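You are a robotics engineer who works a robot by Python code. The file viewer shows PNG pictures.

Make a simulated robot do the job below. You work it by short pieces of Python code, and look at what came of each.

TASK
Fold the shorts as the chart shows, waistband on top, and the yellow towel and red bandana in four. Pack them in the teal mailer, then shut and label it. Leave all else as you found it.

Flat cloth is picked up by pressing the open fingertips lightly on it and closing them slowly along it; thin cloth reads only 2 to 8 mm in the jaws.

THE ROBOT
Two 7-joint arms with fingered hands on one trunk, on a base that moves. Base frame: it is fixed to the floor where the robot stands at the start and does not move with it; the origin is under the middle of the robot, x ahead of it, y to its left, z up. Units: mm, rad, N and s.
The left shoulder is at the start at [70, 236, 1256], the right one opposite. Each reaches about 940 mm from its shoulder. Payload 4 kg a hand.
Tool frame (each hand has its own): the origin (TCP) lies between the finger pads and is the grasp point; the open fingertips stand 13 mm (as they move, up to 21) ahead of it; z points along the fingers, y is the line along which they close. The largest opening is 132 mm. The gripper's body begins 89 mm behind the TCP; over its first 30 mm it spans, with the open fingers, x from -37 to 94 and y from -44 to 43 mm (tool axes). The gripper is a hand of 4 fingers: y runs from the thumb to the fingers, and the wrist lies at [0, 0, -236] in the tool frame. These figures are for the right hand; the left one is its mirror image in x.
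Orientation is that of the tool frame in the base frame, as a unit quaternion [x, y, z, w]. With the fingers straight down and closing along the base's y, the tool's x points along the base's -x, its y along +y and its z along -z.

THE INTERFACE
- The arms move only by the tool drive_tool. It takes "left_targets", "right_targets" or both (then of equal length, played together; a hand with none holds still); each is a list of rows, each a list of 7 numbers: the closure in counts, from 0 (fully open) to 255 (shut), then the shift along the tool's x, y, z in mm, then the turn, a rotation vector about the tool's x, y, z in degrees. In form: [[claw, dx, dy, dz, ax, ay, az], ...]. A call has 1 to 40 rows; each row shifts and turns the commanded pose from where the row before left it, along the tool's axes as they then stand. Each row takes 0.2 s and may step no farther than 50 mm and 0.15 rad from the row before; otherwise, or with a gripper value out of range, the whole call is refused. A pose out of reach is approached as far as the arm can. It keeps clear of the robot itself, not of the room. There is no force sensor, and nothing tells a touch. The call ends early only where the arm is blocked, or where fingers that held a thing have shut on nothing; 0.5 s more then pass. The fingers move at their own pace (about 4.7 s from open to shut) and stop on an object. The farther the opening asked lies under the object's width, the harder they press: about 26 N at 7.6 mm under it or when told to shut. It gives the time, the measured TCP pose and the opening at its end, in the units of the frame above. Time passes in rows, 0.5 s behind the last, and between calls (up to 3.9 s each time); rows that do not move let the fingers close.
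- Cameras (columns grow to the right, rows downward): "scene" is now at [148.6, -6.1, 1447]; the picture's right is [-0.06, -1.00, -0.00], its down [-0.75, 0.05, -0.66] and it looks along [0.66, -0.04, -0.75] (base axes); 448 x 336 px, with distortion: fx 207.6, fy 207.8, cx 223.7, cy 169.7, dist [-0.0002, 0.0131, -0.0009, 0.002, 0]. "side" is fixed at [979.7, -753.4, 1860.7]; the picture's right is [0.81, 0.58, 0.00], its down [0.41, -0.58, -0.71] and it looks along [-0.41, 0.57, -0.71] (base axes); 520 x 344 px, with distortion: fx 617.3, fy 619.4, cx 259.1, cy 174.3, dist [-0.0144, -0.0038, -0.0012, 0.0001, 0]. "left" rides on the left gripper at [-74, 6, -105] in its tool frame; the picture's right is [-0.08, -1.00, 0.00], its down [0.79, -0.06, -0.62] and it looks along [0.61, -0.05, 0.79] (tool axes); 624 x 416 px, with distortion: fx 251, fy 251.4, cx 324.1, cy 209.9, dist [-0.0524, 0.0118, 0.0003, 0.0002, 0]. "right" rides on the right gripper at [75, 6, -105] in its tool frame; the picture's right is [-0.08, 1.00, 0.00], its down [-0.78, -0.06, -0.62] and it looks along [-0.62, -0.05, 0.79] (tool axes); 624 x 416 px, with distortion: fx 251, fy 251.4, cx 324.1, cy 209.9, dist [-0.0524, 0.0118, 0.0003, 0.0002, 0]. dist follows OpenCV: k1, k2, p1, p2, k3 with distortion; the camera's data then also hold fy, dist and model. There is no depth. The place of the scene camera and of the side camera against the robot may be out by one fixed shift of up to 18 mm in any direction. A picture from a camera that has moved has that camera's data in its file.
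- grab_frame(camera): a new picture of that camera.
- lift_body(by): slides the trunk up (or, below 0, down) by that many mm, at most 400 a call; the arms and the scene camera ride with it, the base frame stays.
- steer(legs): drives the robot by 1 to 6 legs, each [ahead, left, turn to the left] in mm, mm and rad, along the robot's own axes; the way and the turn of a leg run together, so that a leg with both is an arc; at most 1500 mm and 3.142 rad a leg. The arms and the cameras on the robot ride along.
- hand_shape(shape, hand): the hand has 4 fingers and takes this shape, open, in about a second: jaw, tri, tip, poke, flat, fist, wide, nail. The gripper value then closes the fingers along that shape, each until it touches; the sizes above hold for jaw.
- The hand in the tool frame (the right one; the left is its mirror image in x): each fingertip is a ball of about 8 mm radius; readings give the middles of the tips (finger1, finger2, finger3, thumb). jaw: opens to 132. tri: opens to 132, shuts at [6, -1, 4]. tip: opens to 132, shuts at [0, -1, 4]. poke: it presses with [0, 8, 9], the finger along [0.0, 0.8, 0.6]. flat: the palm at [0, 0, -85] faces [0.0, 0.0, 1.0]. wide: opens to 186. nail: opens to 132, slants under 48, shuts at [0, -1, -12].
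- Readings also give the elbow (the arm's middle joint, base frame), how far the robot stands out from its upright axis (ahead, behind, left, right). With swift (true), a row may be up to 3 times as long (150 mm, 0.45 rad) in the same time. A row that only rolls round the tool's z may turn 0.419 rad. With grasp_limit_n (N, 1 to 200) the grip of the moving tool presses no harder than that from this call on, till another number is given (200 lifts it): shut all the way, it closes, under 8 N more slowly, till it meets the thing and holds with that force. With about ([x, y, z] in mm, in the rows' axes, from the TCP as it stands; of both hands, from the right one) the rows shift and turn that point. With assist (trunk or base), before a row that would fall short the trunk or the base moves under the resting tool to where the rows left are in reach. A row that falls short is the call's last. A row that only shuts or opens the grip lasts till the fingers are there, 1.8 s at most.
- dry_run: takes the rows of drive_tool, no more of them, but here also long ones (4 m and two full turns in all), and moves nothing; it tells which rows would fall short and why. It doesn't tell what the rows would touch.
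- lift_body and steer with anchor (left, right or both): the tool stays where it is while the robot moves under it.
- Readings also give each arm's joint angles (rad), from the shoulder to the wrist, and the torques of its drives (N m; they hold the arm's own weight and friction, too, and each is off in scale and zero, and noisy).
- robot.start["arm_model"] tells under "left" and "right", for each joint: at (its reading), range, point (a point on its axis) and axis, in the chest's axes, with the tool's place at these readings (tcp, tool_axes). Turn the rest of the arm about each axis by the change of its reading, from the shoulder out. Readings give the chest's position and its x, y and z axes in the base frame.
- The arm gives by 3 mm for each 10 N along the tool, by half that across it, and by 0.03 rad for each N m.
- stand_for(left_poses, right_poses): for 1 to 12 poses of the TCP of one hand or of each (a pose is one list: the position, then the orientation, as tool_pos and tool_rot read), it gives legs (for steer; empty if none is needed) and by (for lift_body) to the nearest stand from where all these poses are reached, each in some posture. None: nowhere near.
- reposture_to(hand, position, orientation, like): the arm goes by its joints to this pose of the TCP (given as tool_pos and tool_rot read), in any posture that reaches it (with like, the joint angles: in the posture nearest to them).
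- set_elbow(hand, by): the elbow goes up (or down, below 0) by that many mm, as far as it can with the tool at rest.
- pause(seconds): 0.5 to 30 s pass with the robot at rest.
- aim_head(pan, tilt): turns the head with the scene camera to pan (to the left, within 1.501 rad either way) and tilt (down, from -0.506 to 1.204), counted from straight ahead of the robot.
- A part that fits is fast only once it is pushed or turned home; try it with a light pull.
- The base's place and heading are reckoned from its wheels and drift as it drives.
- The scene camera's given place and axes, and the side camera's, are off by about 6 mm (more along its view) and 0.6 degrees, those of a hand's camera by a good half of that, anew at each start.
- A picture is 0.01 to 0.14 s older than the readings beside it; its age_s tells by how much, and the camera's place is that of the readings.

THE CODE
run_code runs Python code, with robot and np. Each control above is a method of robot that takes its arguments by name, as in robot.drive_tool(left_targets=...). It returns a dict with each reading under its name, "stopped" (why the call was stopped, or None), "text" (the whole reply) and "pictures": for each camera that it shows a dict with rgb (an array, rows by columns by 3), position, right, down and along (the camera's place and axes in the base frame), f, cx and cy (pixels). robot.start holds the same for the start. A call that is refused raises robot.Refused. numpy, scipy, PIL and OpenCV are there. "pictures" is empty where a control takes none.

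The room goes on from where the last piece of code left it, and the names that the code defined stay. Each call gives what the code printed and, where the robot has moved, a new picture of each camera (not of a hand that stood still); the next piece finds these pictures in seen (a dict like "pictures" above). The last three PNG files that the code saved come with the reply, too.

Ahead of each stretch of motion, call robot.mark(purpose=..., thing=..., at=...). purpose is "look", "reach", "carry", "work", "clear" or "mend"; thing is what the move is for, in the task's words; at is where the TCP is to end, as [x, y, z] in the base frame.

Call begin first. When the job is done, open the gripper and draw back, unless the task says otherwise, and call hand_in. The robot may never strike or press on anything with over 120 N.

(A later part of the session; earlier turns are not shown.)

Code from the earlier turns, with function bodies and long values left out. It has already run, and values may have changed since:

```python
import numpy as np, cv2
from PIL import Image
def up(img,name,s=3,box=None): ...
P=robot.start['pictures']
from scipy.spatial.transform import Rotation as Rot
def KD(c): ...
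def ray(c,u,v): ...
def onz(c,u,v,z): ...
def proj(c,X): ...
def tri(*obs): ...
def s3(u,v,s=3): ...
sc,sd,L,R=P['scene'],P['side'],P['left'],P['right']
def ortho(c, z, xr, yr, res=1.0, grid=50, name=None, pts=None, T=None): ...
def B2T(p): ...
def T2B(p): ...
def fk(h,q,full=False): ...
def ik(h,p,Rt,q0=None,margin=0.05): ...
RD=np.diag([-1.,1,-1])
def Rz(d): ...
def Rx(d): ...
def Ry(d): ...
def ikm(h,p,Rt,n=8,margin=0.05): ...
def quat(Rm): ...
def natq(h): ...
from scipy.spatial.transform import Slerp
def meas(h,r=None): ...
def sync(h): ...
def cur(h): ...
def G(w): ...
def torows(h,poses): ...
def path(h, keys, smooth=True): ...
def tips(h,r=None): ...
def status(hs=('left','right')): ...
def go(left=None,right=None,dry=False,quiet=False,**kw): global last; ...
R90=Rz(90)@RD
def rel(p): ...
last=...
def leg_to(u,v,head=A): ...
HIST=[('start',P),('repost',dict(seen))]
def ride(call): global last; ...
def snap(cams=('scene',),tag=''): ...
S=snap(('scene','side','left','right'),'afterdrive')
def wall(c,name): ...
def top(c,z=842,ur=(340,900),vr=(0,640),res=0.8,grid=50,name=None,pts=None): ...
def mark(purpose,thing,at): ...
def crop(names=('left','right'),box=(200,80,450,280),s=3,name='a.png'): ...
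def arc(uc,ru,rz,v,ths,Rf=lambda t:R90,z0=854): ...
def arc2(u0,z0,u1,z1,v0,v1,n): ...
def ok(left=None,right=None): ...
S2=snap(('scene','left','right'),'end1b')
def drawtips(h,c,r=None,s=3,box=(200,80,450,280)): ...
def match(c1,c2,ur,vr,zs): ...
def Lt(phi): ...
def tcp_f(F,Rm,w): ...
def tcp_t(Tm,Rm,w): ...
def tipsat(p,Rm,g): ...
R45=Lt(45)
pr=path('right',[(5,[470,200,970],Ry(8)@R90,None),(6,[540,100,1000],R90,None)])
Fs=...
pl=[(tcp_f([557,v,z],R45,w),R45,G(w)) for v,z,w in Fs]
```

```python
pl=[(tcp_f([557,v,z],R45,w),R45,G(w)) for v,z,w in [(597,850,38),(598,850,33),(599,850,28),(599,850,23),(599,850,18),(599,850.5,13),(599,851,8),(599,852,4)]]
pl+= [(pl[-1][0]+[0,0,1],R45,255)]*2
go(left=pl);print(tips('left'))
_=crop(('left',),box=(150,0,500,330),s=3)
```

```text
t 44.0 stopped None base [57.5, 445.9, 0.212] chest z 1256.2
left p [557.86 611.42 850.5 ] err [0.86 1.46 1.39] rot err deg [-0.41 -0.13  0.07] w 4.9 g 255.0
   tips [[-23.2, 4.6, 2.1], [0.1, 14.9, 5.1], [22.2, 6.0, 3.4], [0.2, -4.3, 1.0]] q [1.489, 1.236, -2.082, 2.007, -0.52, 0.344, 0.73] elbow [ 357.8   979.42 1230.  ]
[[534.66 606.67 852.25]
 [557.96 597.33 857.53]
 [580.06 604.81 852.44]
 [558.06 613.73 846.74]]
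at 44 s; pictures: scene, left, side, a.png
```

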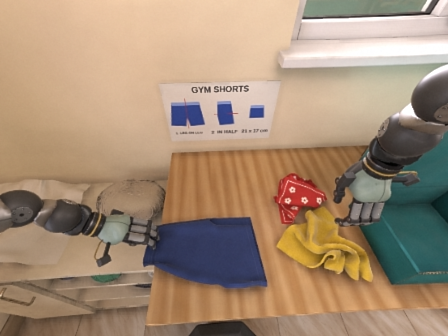

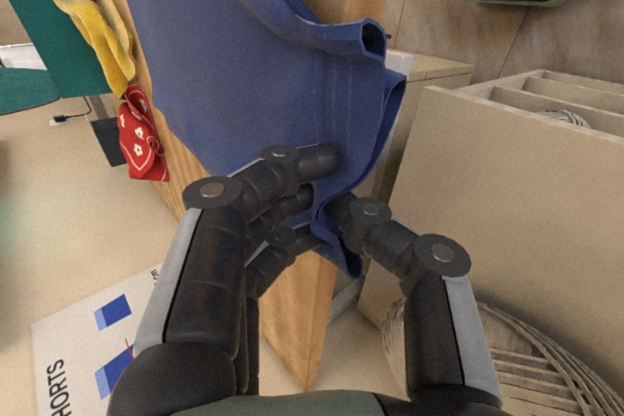

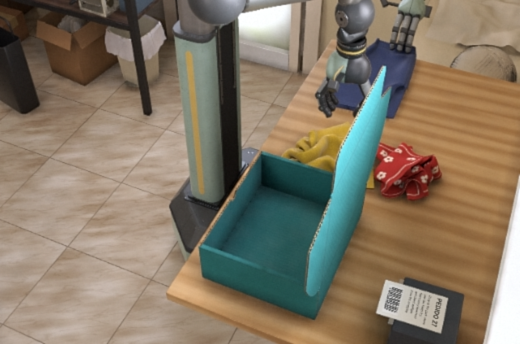

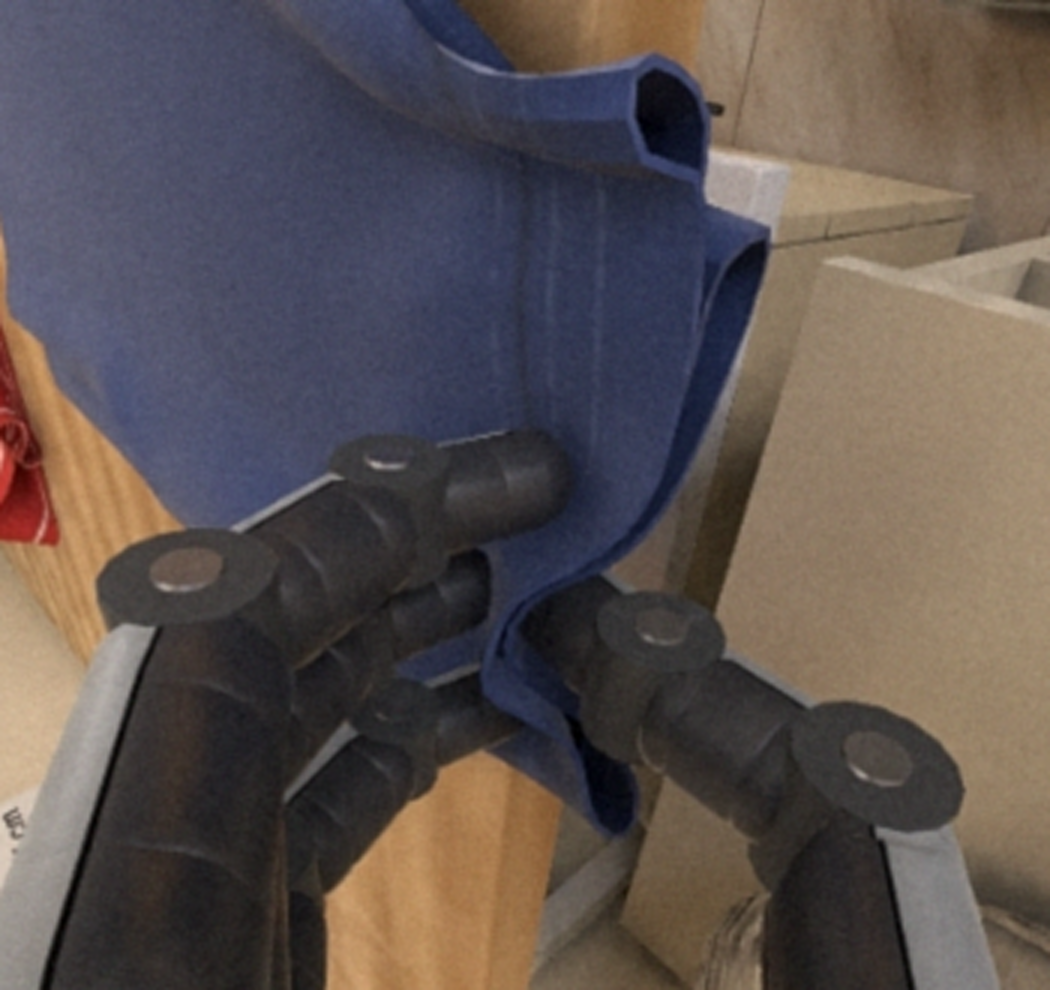

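```python
S3=snap(('scene','right'),'waistgrip')
Image.fromarray(np.hstack([top(S3[c],z=843,ur=(340,700),vr=(230,660),res=0.6,grid=20) for c in ('scene','right')])).save('a.png')
```

```text
at 44 s; pictures: a.png
```

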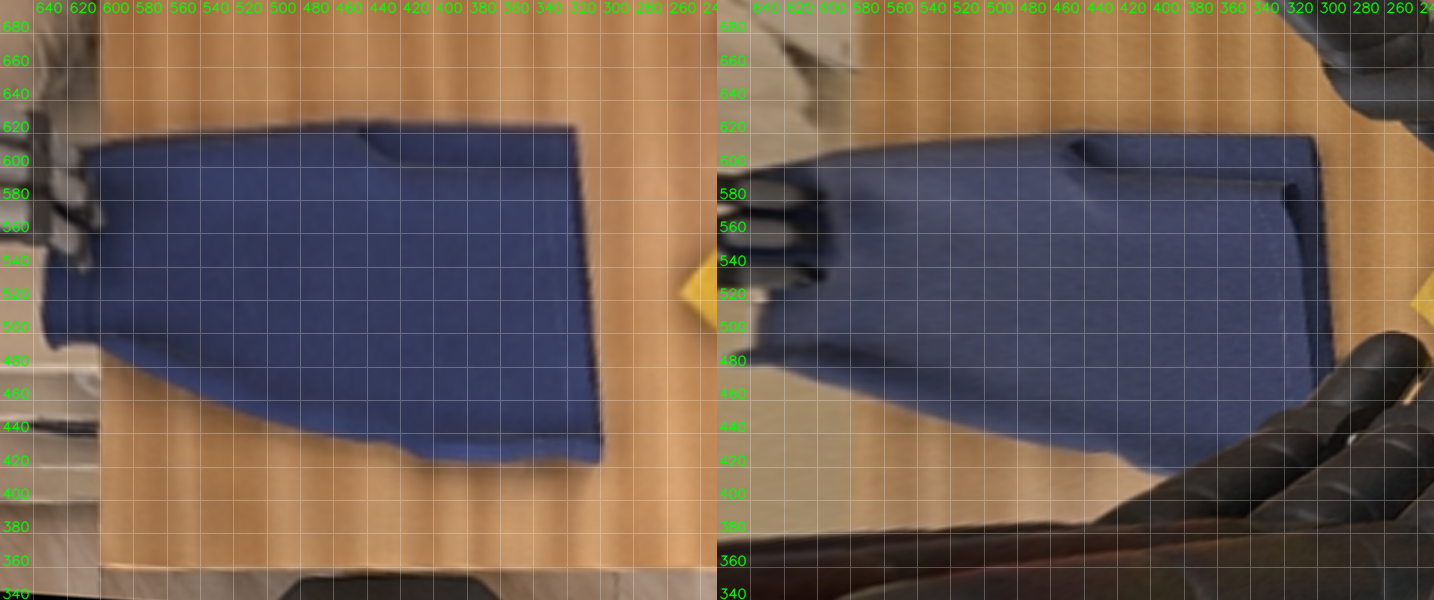

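```python
mark('work','shorts (waistband onto hem)',[578,333,872.])
def Ly(phi,yaw): return Rz(yaw)@Lt(phi)
pl=path('left',[(2,[557,607,872],Lt(43),255),(4,[561,560,940],Ly(28,1),255),(4,[568,468,968],Ly(5,3),255),(4,[574,380,935],Ly(-15,5),255),(4,[578,335,874],Ly(-25,6),255)])
if ok(pl): 
    go(left=pl)
    S3=snap(('scene','left','right'),'waistend')
    Image.fromarray(np.hstack([top(S3[c],z=846,ur=(340,700),vr=(230,560),res=0.6,grid=20) for c in ('scene','left','right')])).save('a.png')
```

```text
left hand would fall short: row 17, 18 (row 17: joint 2, 5 at its end (1 is at the shoulder); short by 10.0 mm and 0.017 rad; no clear posture reaches the last pose from here; it does with the base -71.0 mm ahead and -71.0 to the left; it does with the tool turned by [-0.122, -0.209, -0.07] rad about the base axes; with assist the robot looks for a place from which the rows are in reach)
left fingertips at the last pose, as now bent (base frame): [[477.0, 437.0, 870.0], [501.0, 437.0, 863.0], [521.0, 451.0, 869.0], [496.0, 453.0, 875.0]]
at 44 s; pictures: scene, side
```

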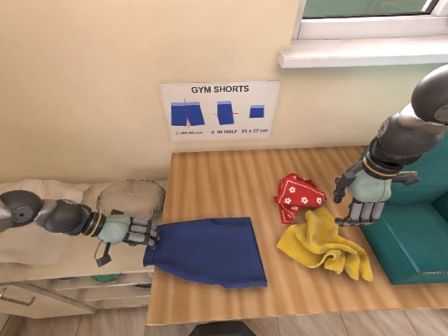

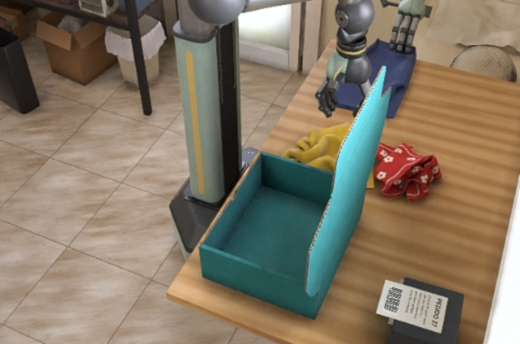

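```python
for phi in (-15,-10,-5):
    pl=path('left',[(2,[557,607,872],Lt(43),255),(4,[561,560,940],Ly(30,1),255),(4,[568,468,968],Ly(12,3),255),(4,[574,380,935],Ly(phi+10,5),255),(4,[578,335,873],Ly(phi,6),255)])
    if ok(pl+[(np.array([579,300,873.]),Ly(phi+4,6),G(35))]): 
        print(phi);go(left=pl)
        S3=snap(('scene','left','right'),'waistend')
        Image.fromarray(np.hstack([top(S3[c],z=846,ur=(340,700),vr=(230,560),res=0.6,grid=20) for c in ('scene','left','right')])).save('a.png');break
```

```text
-15
t 48.7 stopped None base [57.4, 445.9, 0.212] chest z 1256.2
left p [579.56 336.37 872.9 ] err [ 1.56  1.37 -0.1 ] rot err deg [-0.13 -0.37  0.01] w 0.0 g 255.0
   tips [[-22.8, -2.1, 1.2], [0.6, 16.8, 7.4], [23.1, -2.8, 0.5], [-0.1, -1.5, 0.7]] q [1.796, -0.37, -2.107, 1.381, -1.258, 0.379, 1.803] elbow [ 529.6   509.44 1310.7 ]
at 49 s; pictures: scene, left, side, a.png
```

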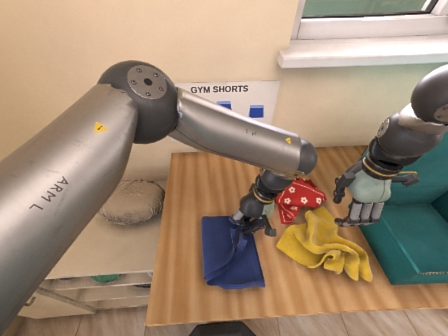

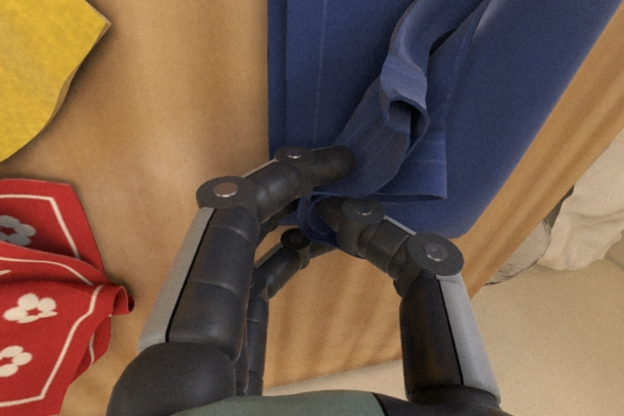

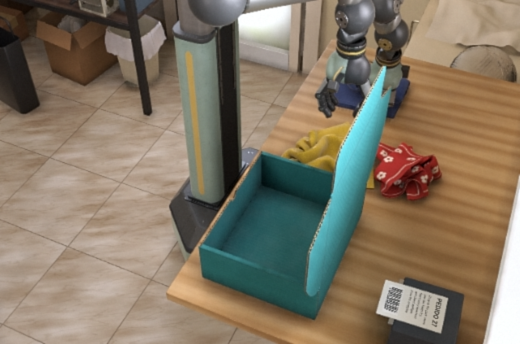

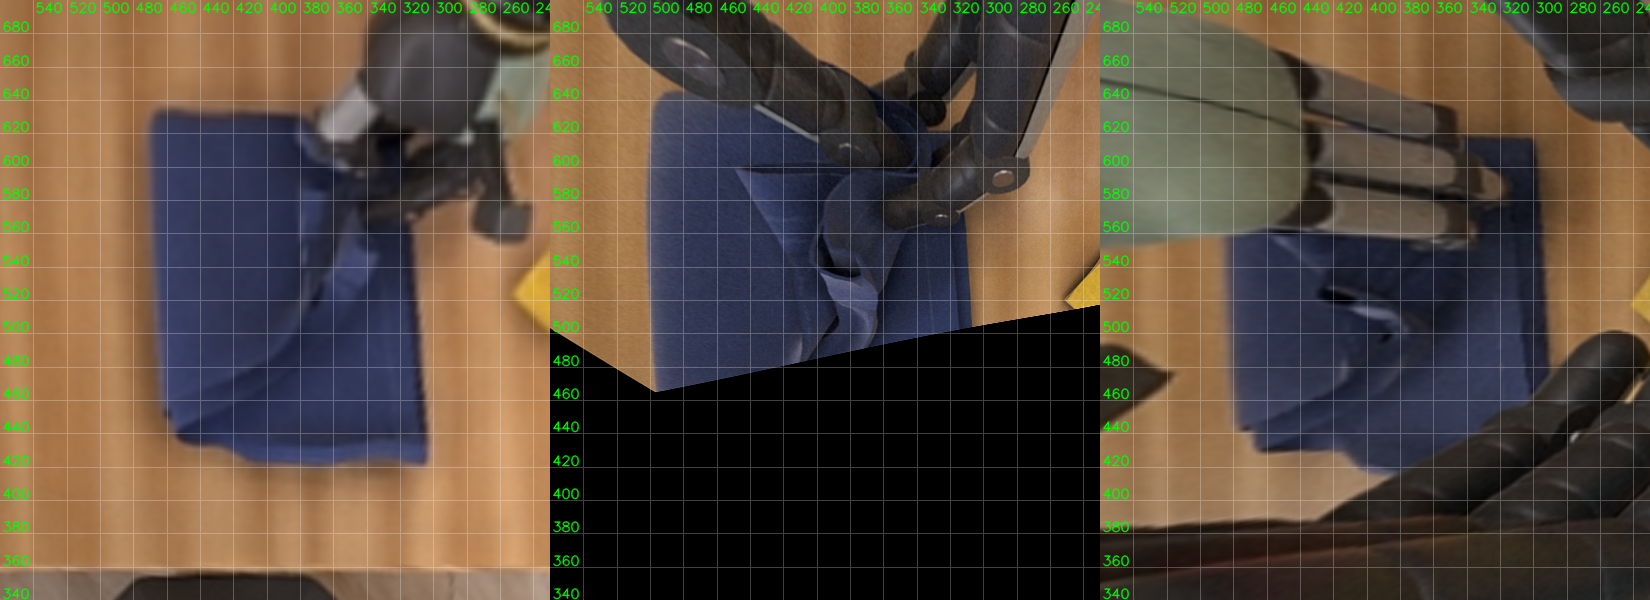

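```python
mark('clear','shorts',[580,305,876.])
pl=path('left',[(8,[580,312,876],Ly(-12,6),G(42))])
if ok(pl): go(left=pl)
_=crop(('left',),box=(200,0,550,330),s=3)
```

```text
t 50.8 stopped None base [57.5, 445.9, 0.212] chest z 1256.3
left p [580.61 313.57 875.1 ] err [ 0.61  1.57 -0.9 ] rot err deg [-0.05 -0.25 -0.02] w 39.4 g 174.0
   tips [[-22.6, 27.2, 5.2], [-0.2, 28.2, 5.3], [23.7, 27.4, 4.9], [0.9, -28.6, 3.4]] q [1.789, -0.38, -2.082, 1.351, -1.237, 0.37, 1.803] elbow [ 527.74  506.87 1309.  ]
at 51 s; pictures: scene, left, side, a.png
```

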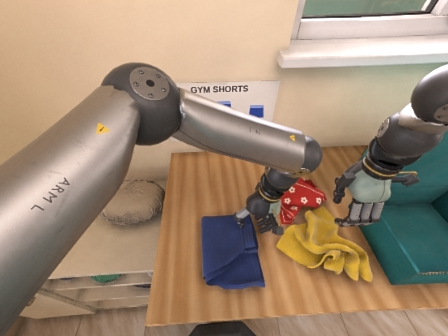

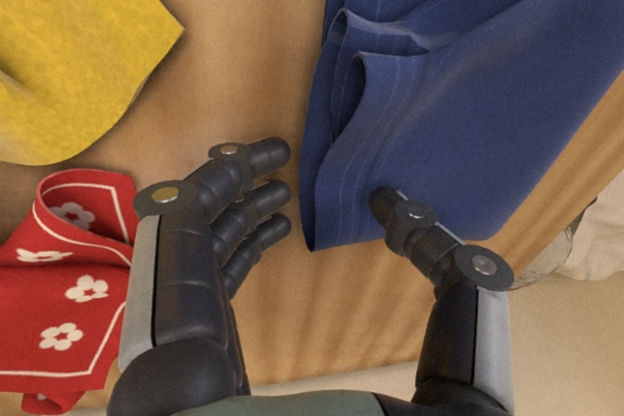

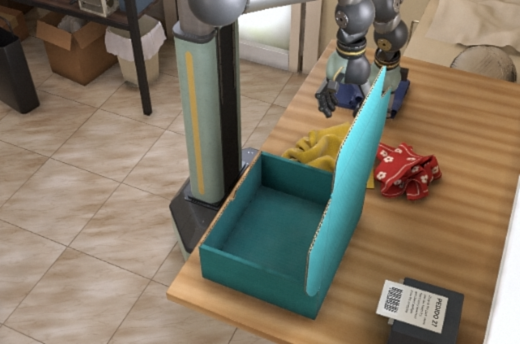

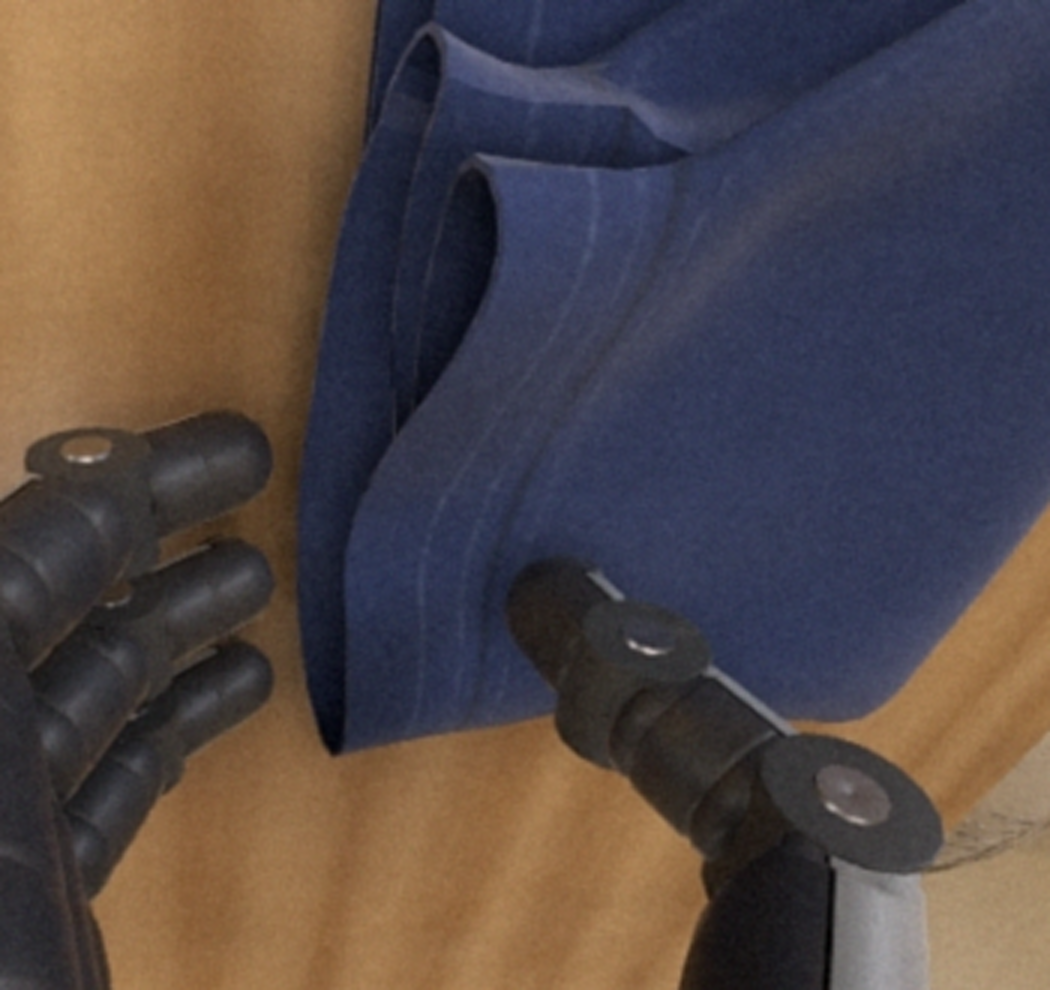

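```python
mark('clear','shorts',[530,660,990.])
pl=path('left',[(3,[578,318,925],Ly(-6,4),None),(6,[545,520,985],Ly(0,0),None),(5,[530,670,990],Ly(5,0),None)])
if ok(pl): go(left=pl)
S4=snap(('scene','left','right','side'),'packet')
Image.fromarray(np.hstack([top(S4[c],z=850,ur=(340,700),vr=(230,560),res=0.6,grid=20) for c in ('scene','side','right')])).save('a.png')
up(S4['side']['rgb'],'b.png',8,(300,40,450,140))
# finger joints in the tool frame from the left picture
def toolpt(h,c,u,v,x,r=None):
    r=r or last;p=np.array(r[h+'_tool_pos']);Rm=Rot.from_quat(r[h+'_tool_rot']).as_matrix()
    o,d=ray(c,u-(6 if h=='left' else 0),v);o=Rm.T@(o-p);d=Rm.T@d;return o+d*(x-o[0])/d[0]
for n,uv,x in (('dip',(229,151),-33),('pip',(169,194),-35),('tdip',(416,212),-10),('tpip',(485,264),-12)): print(n,toolpt('left',S4['left'],*uv,x))
```

```text
t 54.3 stopped None base [57.4, 445.9, 0.212] chest z 1255.2
left p [530.37 672.02 989.1 ] err [ 0.37  2.02 -0.9 ] rot err deg [-0.27  0.32  0.13] w 42.3 g 174.0
   tips [[-23.0, 29.1, 5.4], [0.2, 29.1, 5.0], [23.5, 28.9, 5.0], [-0.3, -32.0, 2.3]] q [2.164, 1.044, -2.1, 2.381, -1.272, 0.223, 1.3] elbow [ 393.07  947.74 1352.9 ]
dip [-33.    37.92 -22.49]
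pip [-35.    43.39 -53.01]
tdip [-10.   -37.14 -21.47]
tpip [-12.   -52.83 -50.81]
at 54 s; pictures: scene, left, side, a.png, b.png
```

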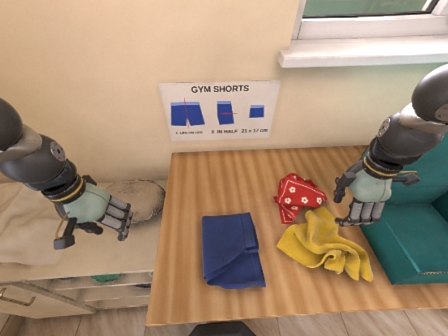

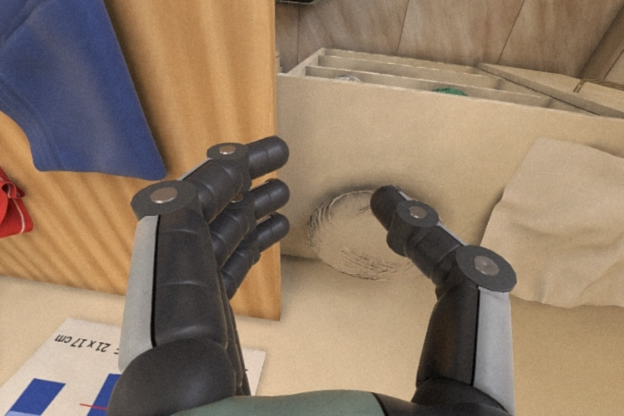

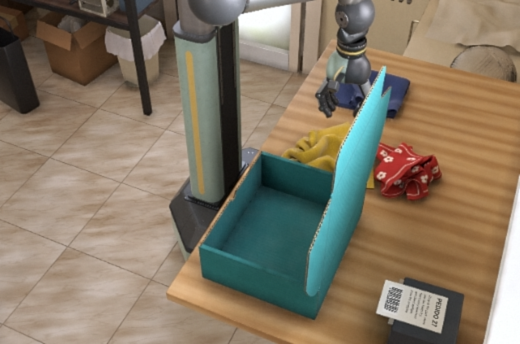

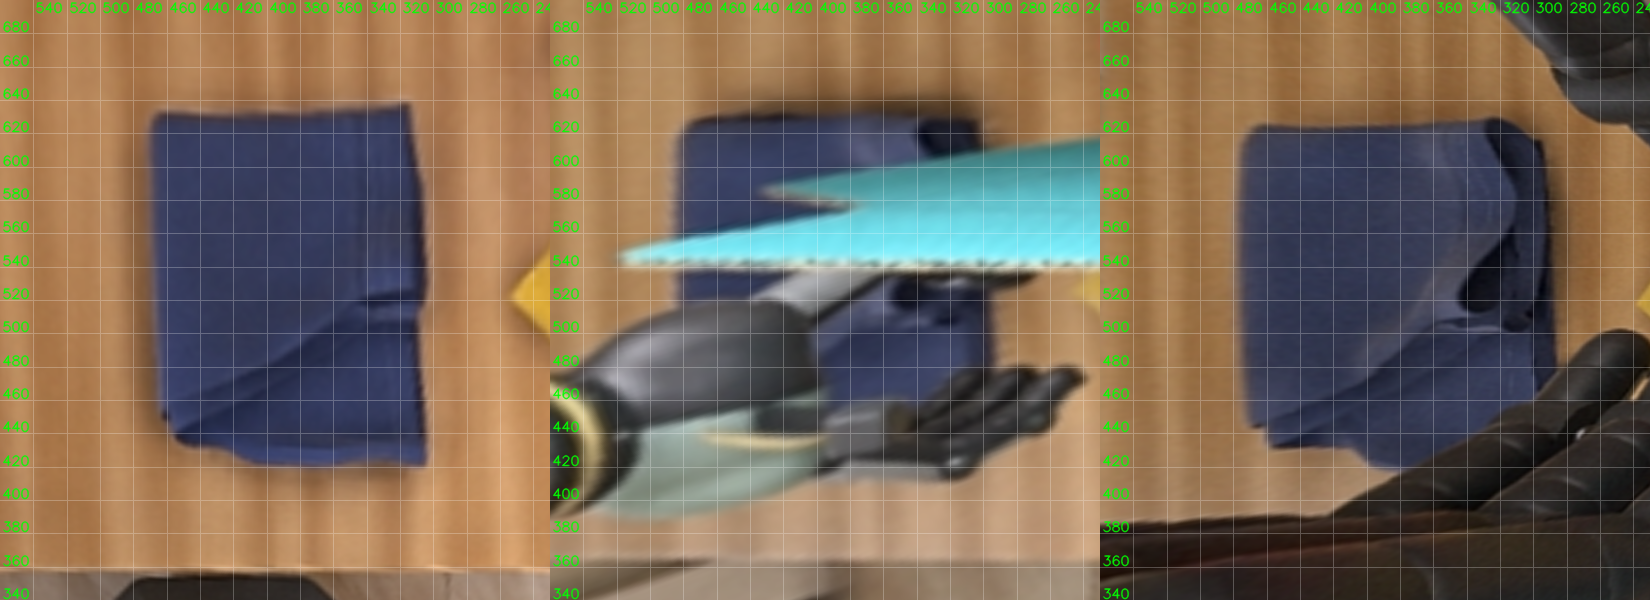

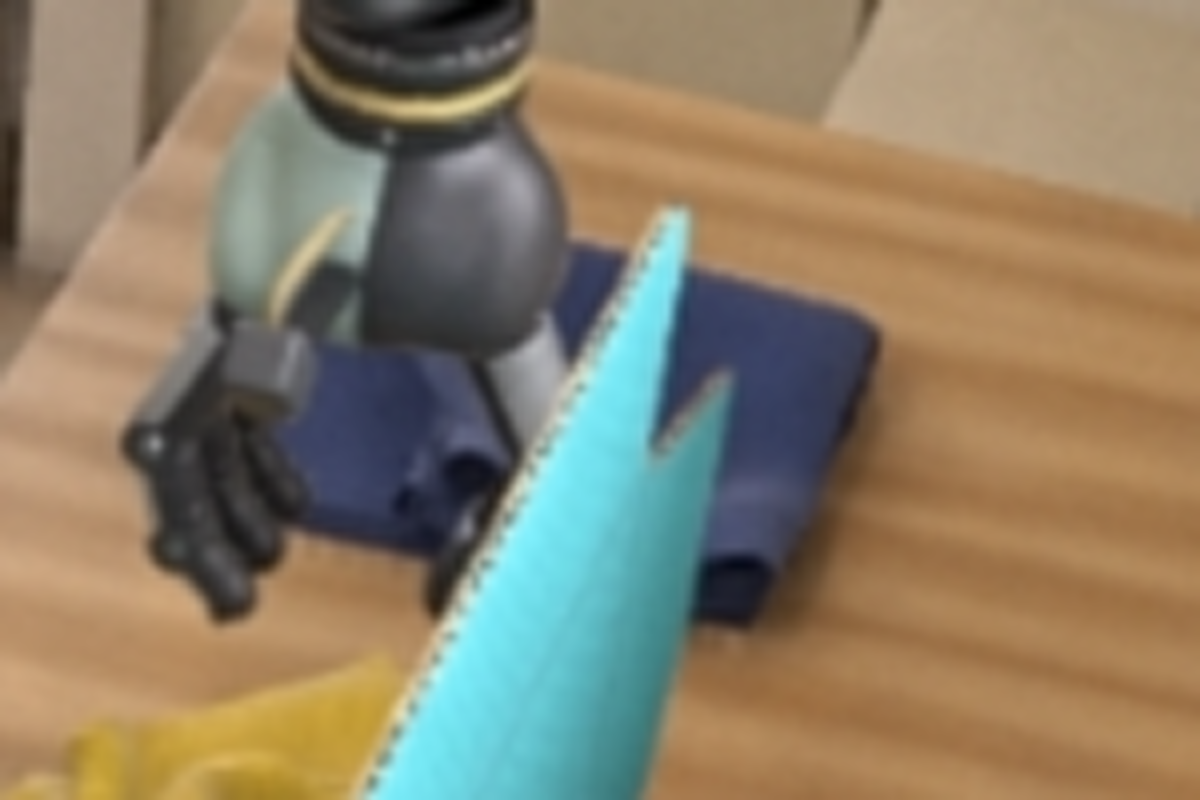

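```python
RP=HIST[1][1]
Image.fromarray(np.hstack([top(c,z=934,ur=(360,700),vr=(-380,40),res=0.7,grid=20) for c in (RP['right'],RP['left'],S4['scene'])])).save('a.png')
Image.fromarray(np.hstack([top(c,z=934,ur=(360,700),vr=(-380,40),res=0.7,grid=20) for c in (P['scene'],P['side'])])).save('b.png')
def uplane(c,u,zr=(820,1280),vr=(-460,120),res=0.7): return ortho(c,0,zr,vr,res=res,grid=20,T=lambda Q:T2B(np.stack([np.full(len(Q),float(u)),Q[:,1],Q[:,0]],1)))
Image.fromarray(np.hstack([uplane(P['scene'],644),uplane(S4['scene'],644)])).save('c.png')
for n,o in dict(FRtop=((RP['right'],246,145),(R,550,130)),FRbot=((RP['right'],266,110),(R,492,100)),FLtop=((RP['right'],329,308),(RP['left'],327,275)),FLtop2=((S4['scene'],417.5,272),(RP['left'],327,275)),BRtop=((RP['right'],55,207),(sc,*s3(788,450)))).items():
    X,e=tri(*o);print(n,B2T(X),e)
```

```text
FRtop [ 400.03 -318.86  931.04] [0.6, 0.6]
FRbot [ 398.33 -320.85  830.9 ] [0.9, 0.9]
FLtop [401.79 -40.59 937.35] [2.7, 2.7]
FLtop2 [408.11  -0.28 967.19] [1.8, 1.8]
BRtop [ 641.48 -317.75  933.08] [1.3, 1.3]
at 54 s; pictures: a.png, b.png, c.png
```

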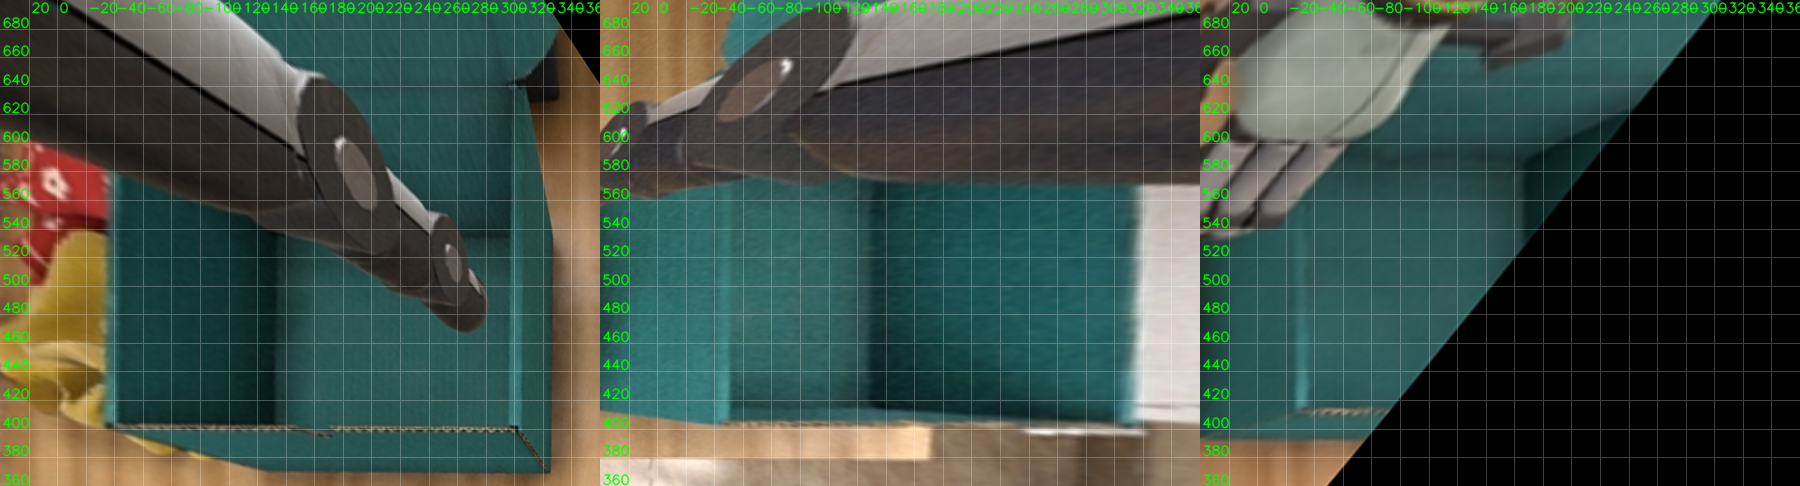

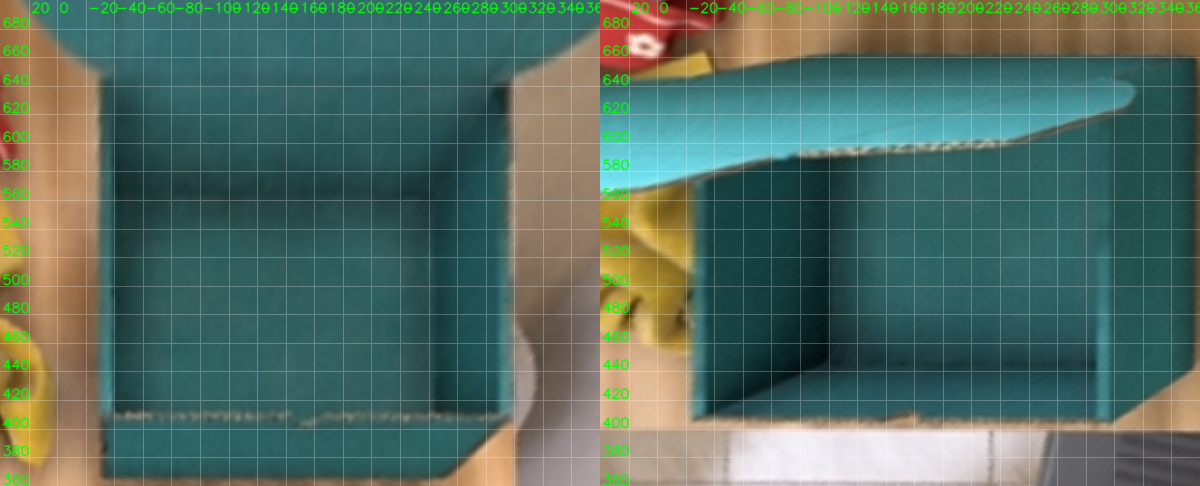

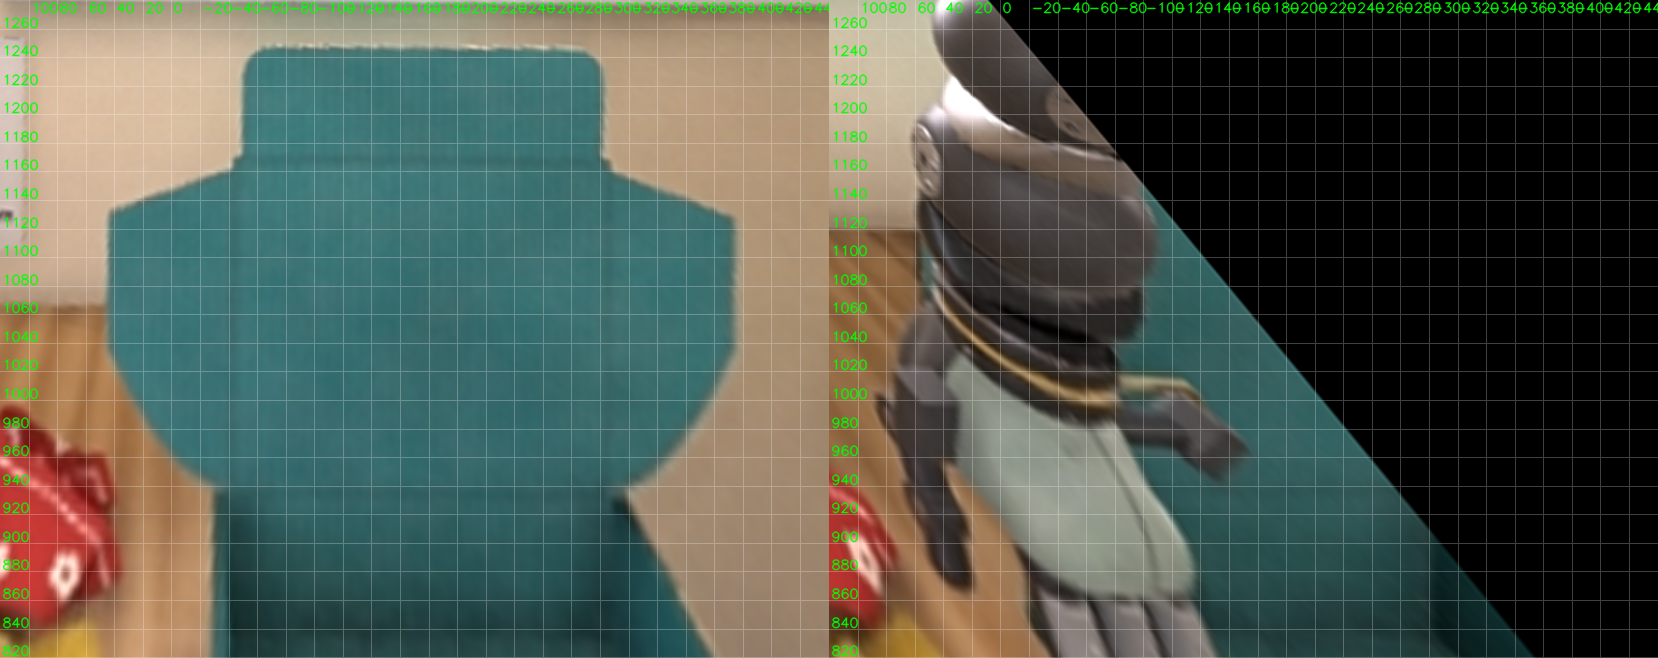

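```python
def Rt(phi,yaw=0): return Rz(yaw)@Rx(-phi)@RD   # fingers at +v and lower for phi>0
R13=Rt(13,3)
tg=tcp_f([533,476,880],R13,40)
mark('reach','folded shorts',tg-[0,0,33])
pr=path('right',[(6,[530,260,975],Rz(45)@RD,G(40)),(6,tg+[0,-15,35],R13,None),(2,tg,None,None)])
if ok(None,pr+[(tcp_f([533,440,846],Rt(24,3),5),Rt(24,3),255)]): 
    go(right=pr);print(tips('right'))
    S5=snap(('right','left'))
    Image.fromarray(np.hstack([top(S5['right'],z=850,ur=(440,660),vr=(360,540),res=0.35,grid=20,pts=tips('right')),top(S4['left'],z=846,ur=(440,660),vr=(360,540),res=0.35,grid=20,pts=tips('right'))])).save('a.png')
```

```text
t 58.0 stopped None base [57.4, 445.9, 0.212] chest z 1255.4
right p [535.51 451.2  891.8 ] err [1.12 1.81 0.52] rot err deg [-0.2   0.09  0.11] w 37.8 g 178.0
   tips [[22.7, 29.0, 5.0], [-0.3, 27.6, 6.1], [-23.5, 28.5, 5.7], [-0.4, -29.6, 3.8]] q [1.892, -0.173, -2.058, 1.817, -1.196, 0.253, 1.864] elbow [ 543.97  276.58 1348.  ]
[[511.36 477.03 880.36]
 [534.41 476.66 879.56]
 [557.52 478.88 879.7 ]
 [537.53 421.58 894.85]]
at 58 s; pictures: scene, right, side, a.png
```

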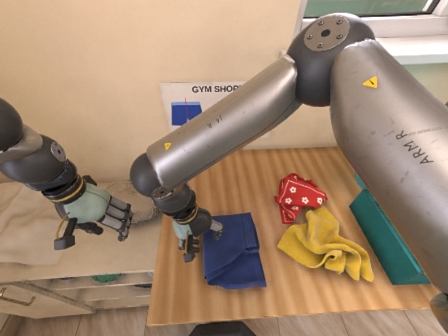

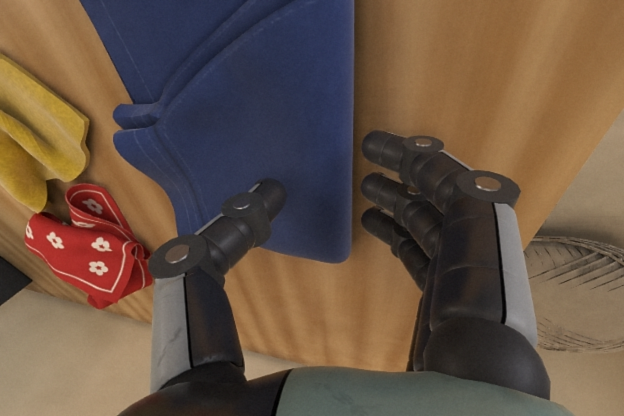

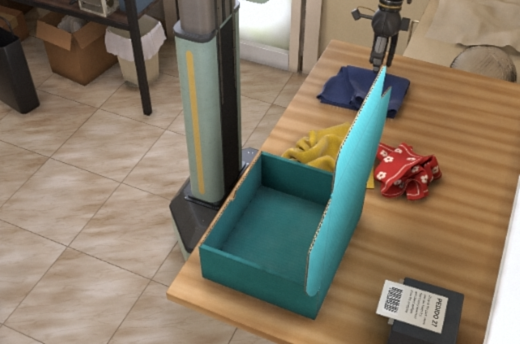

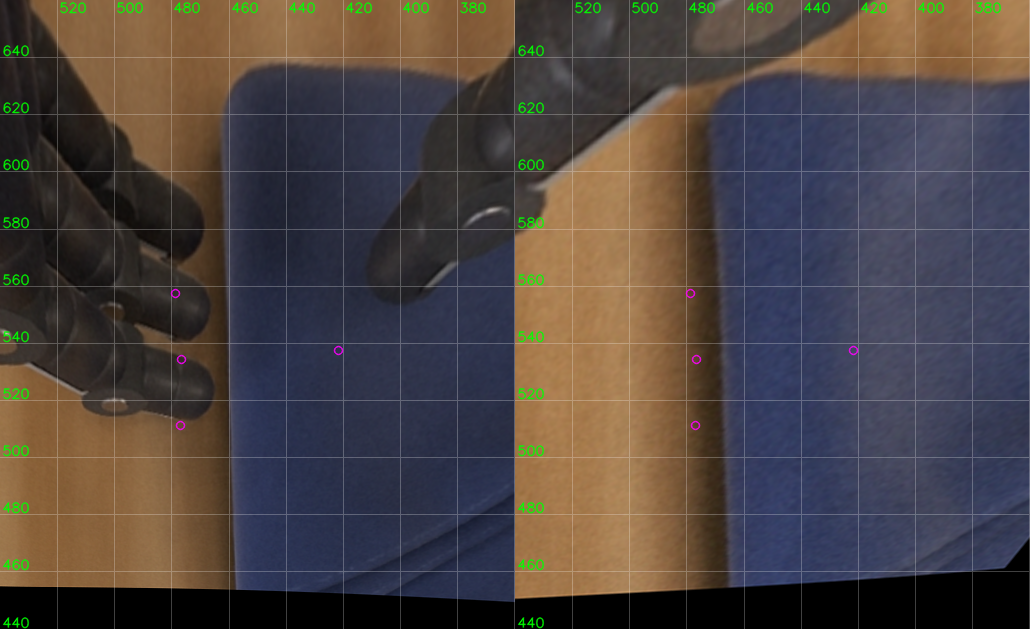

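```python
R11=Rt(11,2)
pr=path('right',[(2,tcp_f([532,471,858],R11,40),R11,None),(2,tcp_f([532,470,844.5],R11,40),R11,None)])
go(right=pr);print(tips('right'))
_=crop(('right',),box=(150,0,500,330),s=3)
```

```text
t 59.3 stopped None base [57.4, 446.0, 0.212] chest z 1255.3
right p [534.08 445.78 857.6 ] err [1.13 2.79 2.75] rot err deg [ 0.35 -0.08  0.06] w 38.2 g 178.0
   tips [[22.8, 27.4, 5.2], [0.1, 26.7, 5.3], [-23.0, 26.8, 4.9], [-0.4, -29.6, 3.8]] q [1.819, -0.143, -2.105, 1.822, -1.143, 0.159, 1.869] elbow [ 552.9   265.52 1324.  ]
[[510.37 470.91 847.39]
 [533.09 471.02 847.46]
 [556.16 472.02 847.87]
 [535.54 416.02 859.34]]
at 59 s; pictures: scene, right, side, a.png
```

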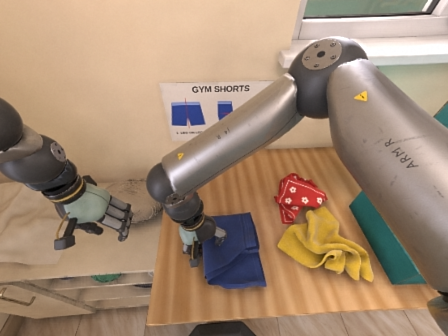

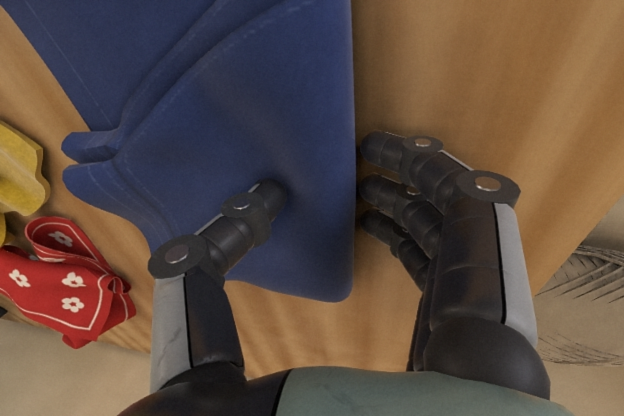

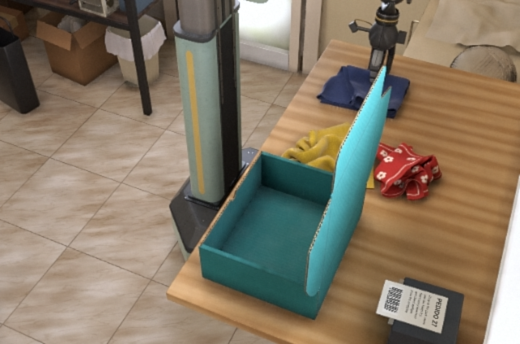

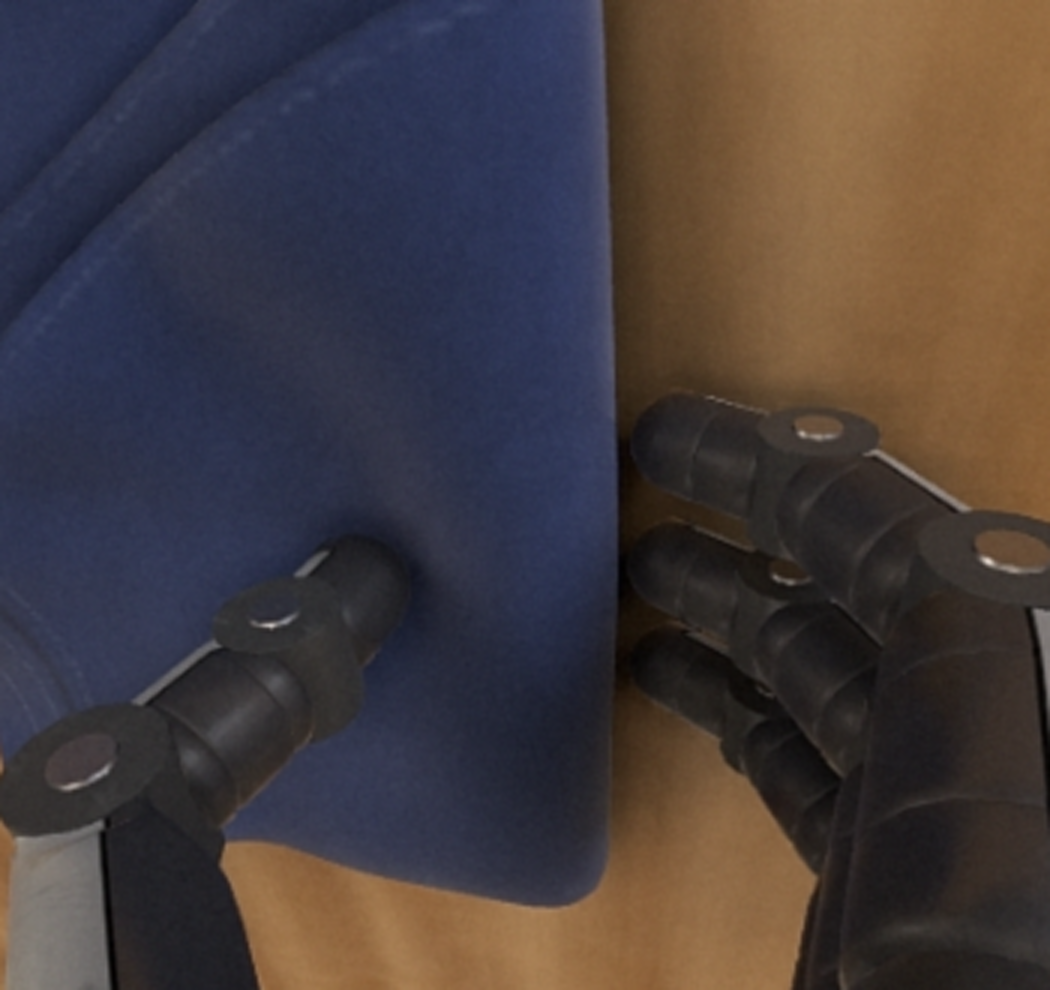

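```python
pr=[]
for w,phi in zip([35,30,25,20,15,10,5,0,0,0],[12,13.5,15,17,19,21,23,24,24,24]):
    Rm=Rt(phi,2);we=max(w,8);Fv=414+(we+18)*np.cos(np.radians(phi))
    pr.append((tcp_f([532,Fv,846],Rm,we),Rm,G(w)))
go(right=pr);print(tips('right'))
_=crop(('right',),box=(150,0,500,330),s=3)
```

```text
t 61.8 stopped None base [57.4, 446.0, 0.212] chest z 1256.3
right p [533.48 431.2  858.2 ] err [1.15 2.82 2.55] rot err deg [ 0.27 -0.01  0.06] w 12.1 g 255.0
   tips [[23.4, 7.8, 2.6], [0.1, 15.8, 4.9], [-22.6, 9.8, 3.6], [0.0, -6.4, -1.0]] q [1.82, -0.326, -2.168, 1.674, -1.278, 0.304, 1.855] elbow [ 534.81  325.59 1319.  ]
[[509.88 436.44 852.67]
 [532.93 443.68 847.36]
 [555.8  439.53 850.97]
 [533.67 425.74 861.69]]
at 62 s; pictures: scene, right, side, a.png
```

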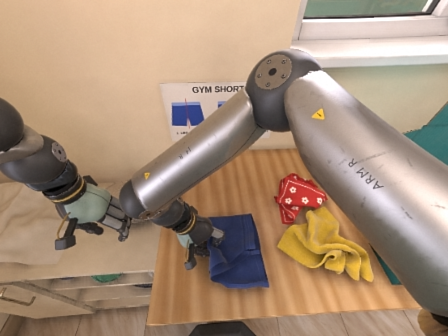

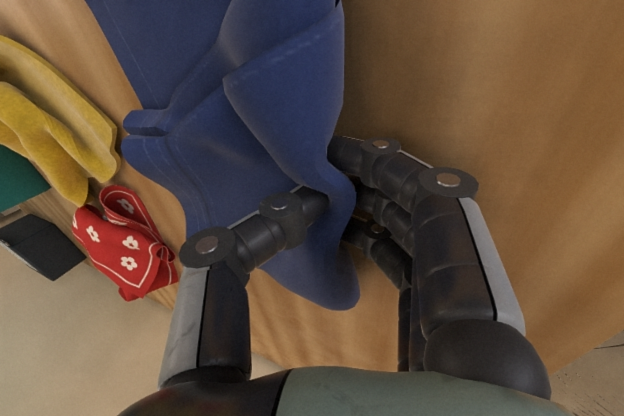

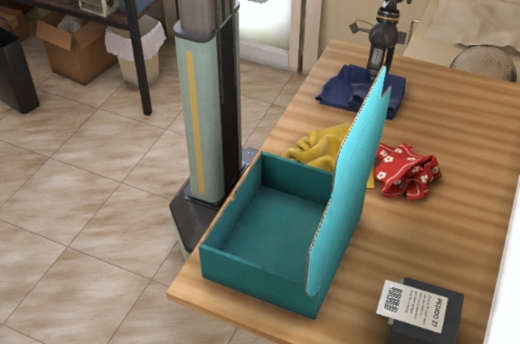

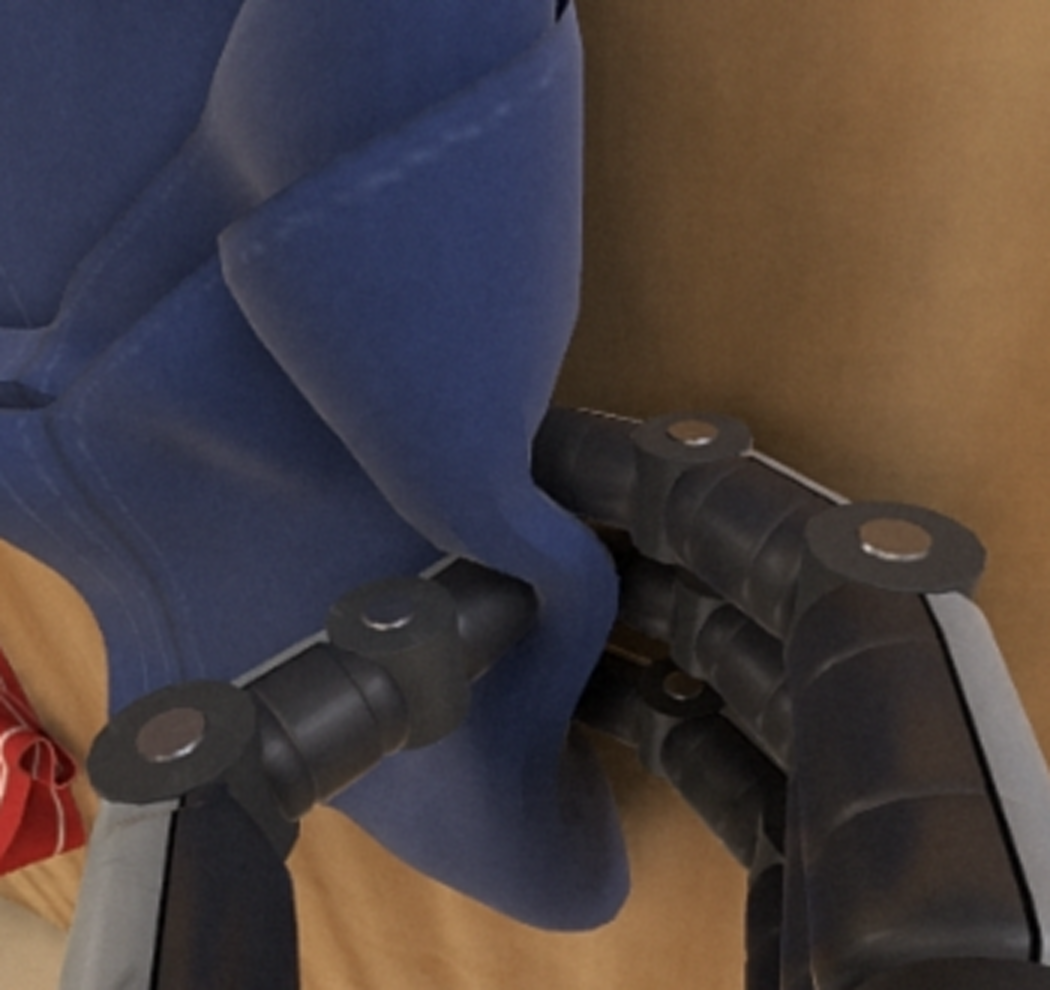

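```python
mark('carry','folded shorts',[490,-176,865.])
pr=path('right',[(3,[532,418,895],Rt(22,2),255),(5,[535,365,1010],Rt(25,10),255)])
if ok(None,pr): go(right=pr)
S6=snap(('scene','left','side'));up(S6['scene']['rgb'],'a.png',5,(130,100,350,300));up(S6['side']['rgb'],'b.png',6,(280,0,450,150))
```

```text
t 63.9 stopped None base [57.4, 445.9, 0.212] chest z 1256.0
right p [ 535.84  366.24 1010.8 ] err [0.84 1.24 0.8 ] rot err deg [ 0.18 -0.16 -0.15] w 7.4 g 255.0
   tips [[23.6, 6.4, 2.9], [-0.5, 15.0, 4.9], [-22.9, 7.6, 3.8], [0.2, -6.3, 0.2]] q [2.262, -0.11, -2.044, 2.042, -1.25, 0.508, 1.765] elbow [ 492.63  255.74 1463.  ]
at 64 s; pictures: scene, right, side, a.png, b.png
```

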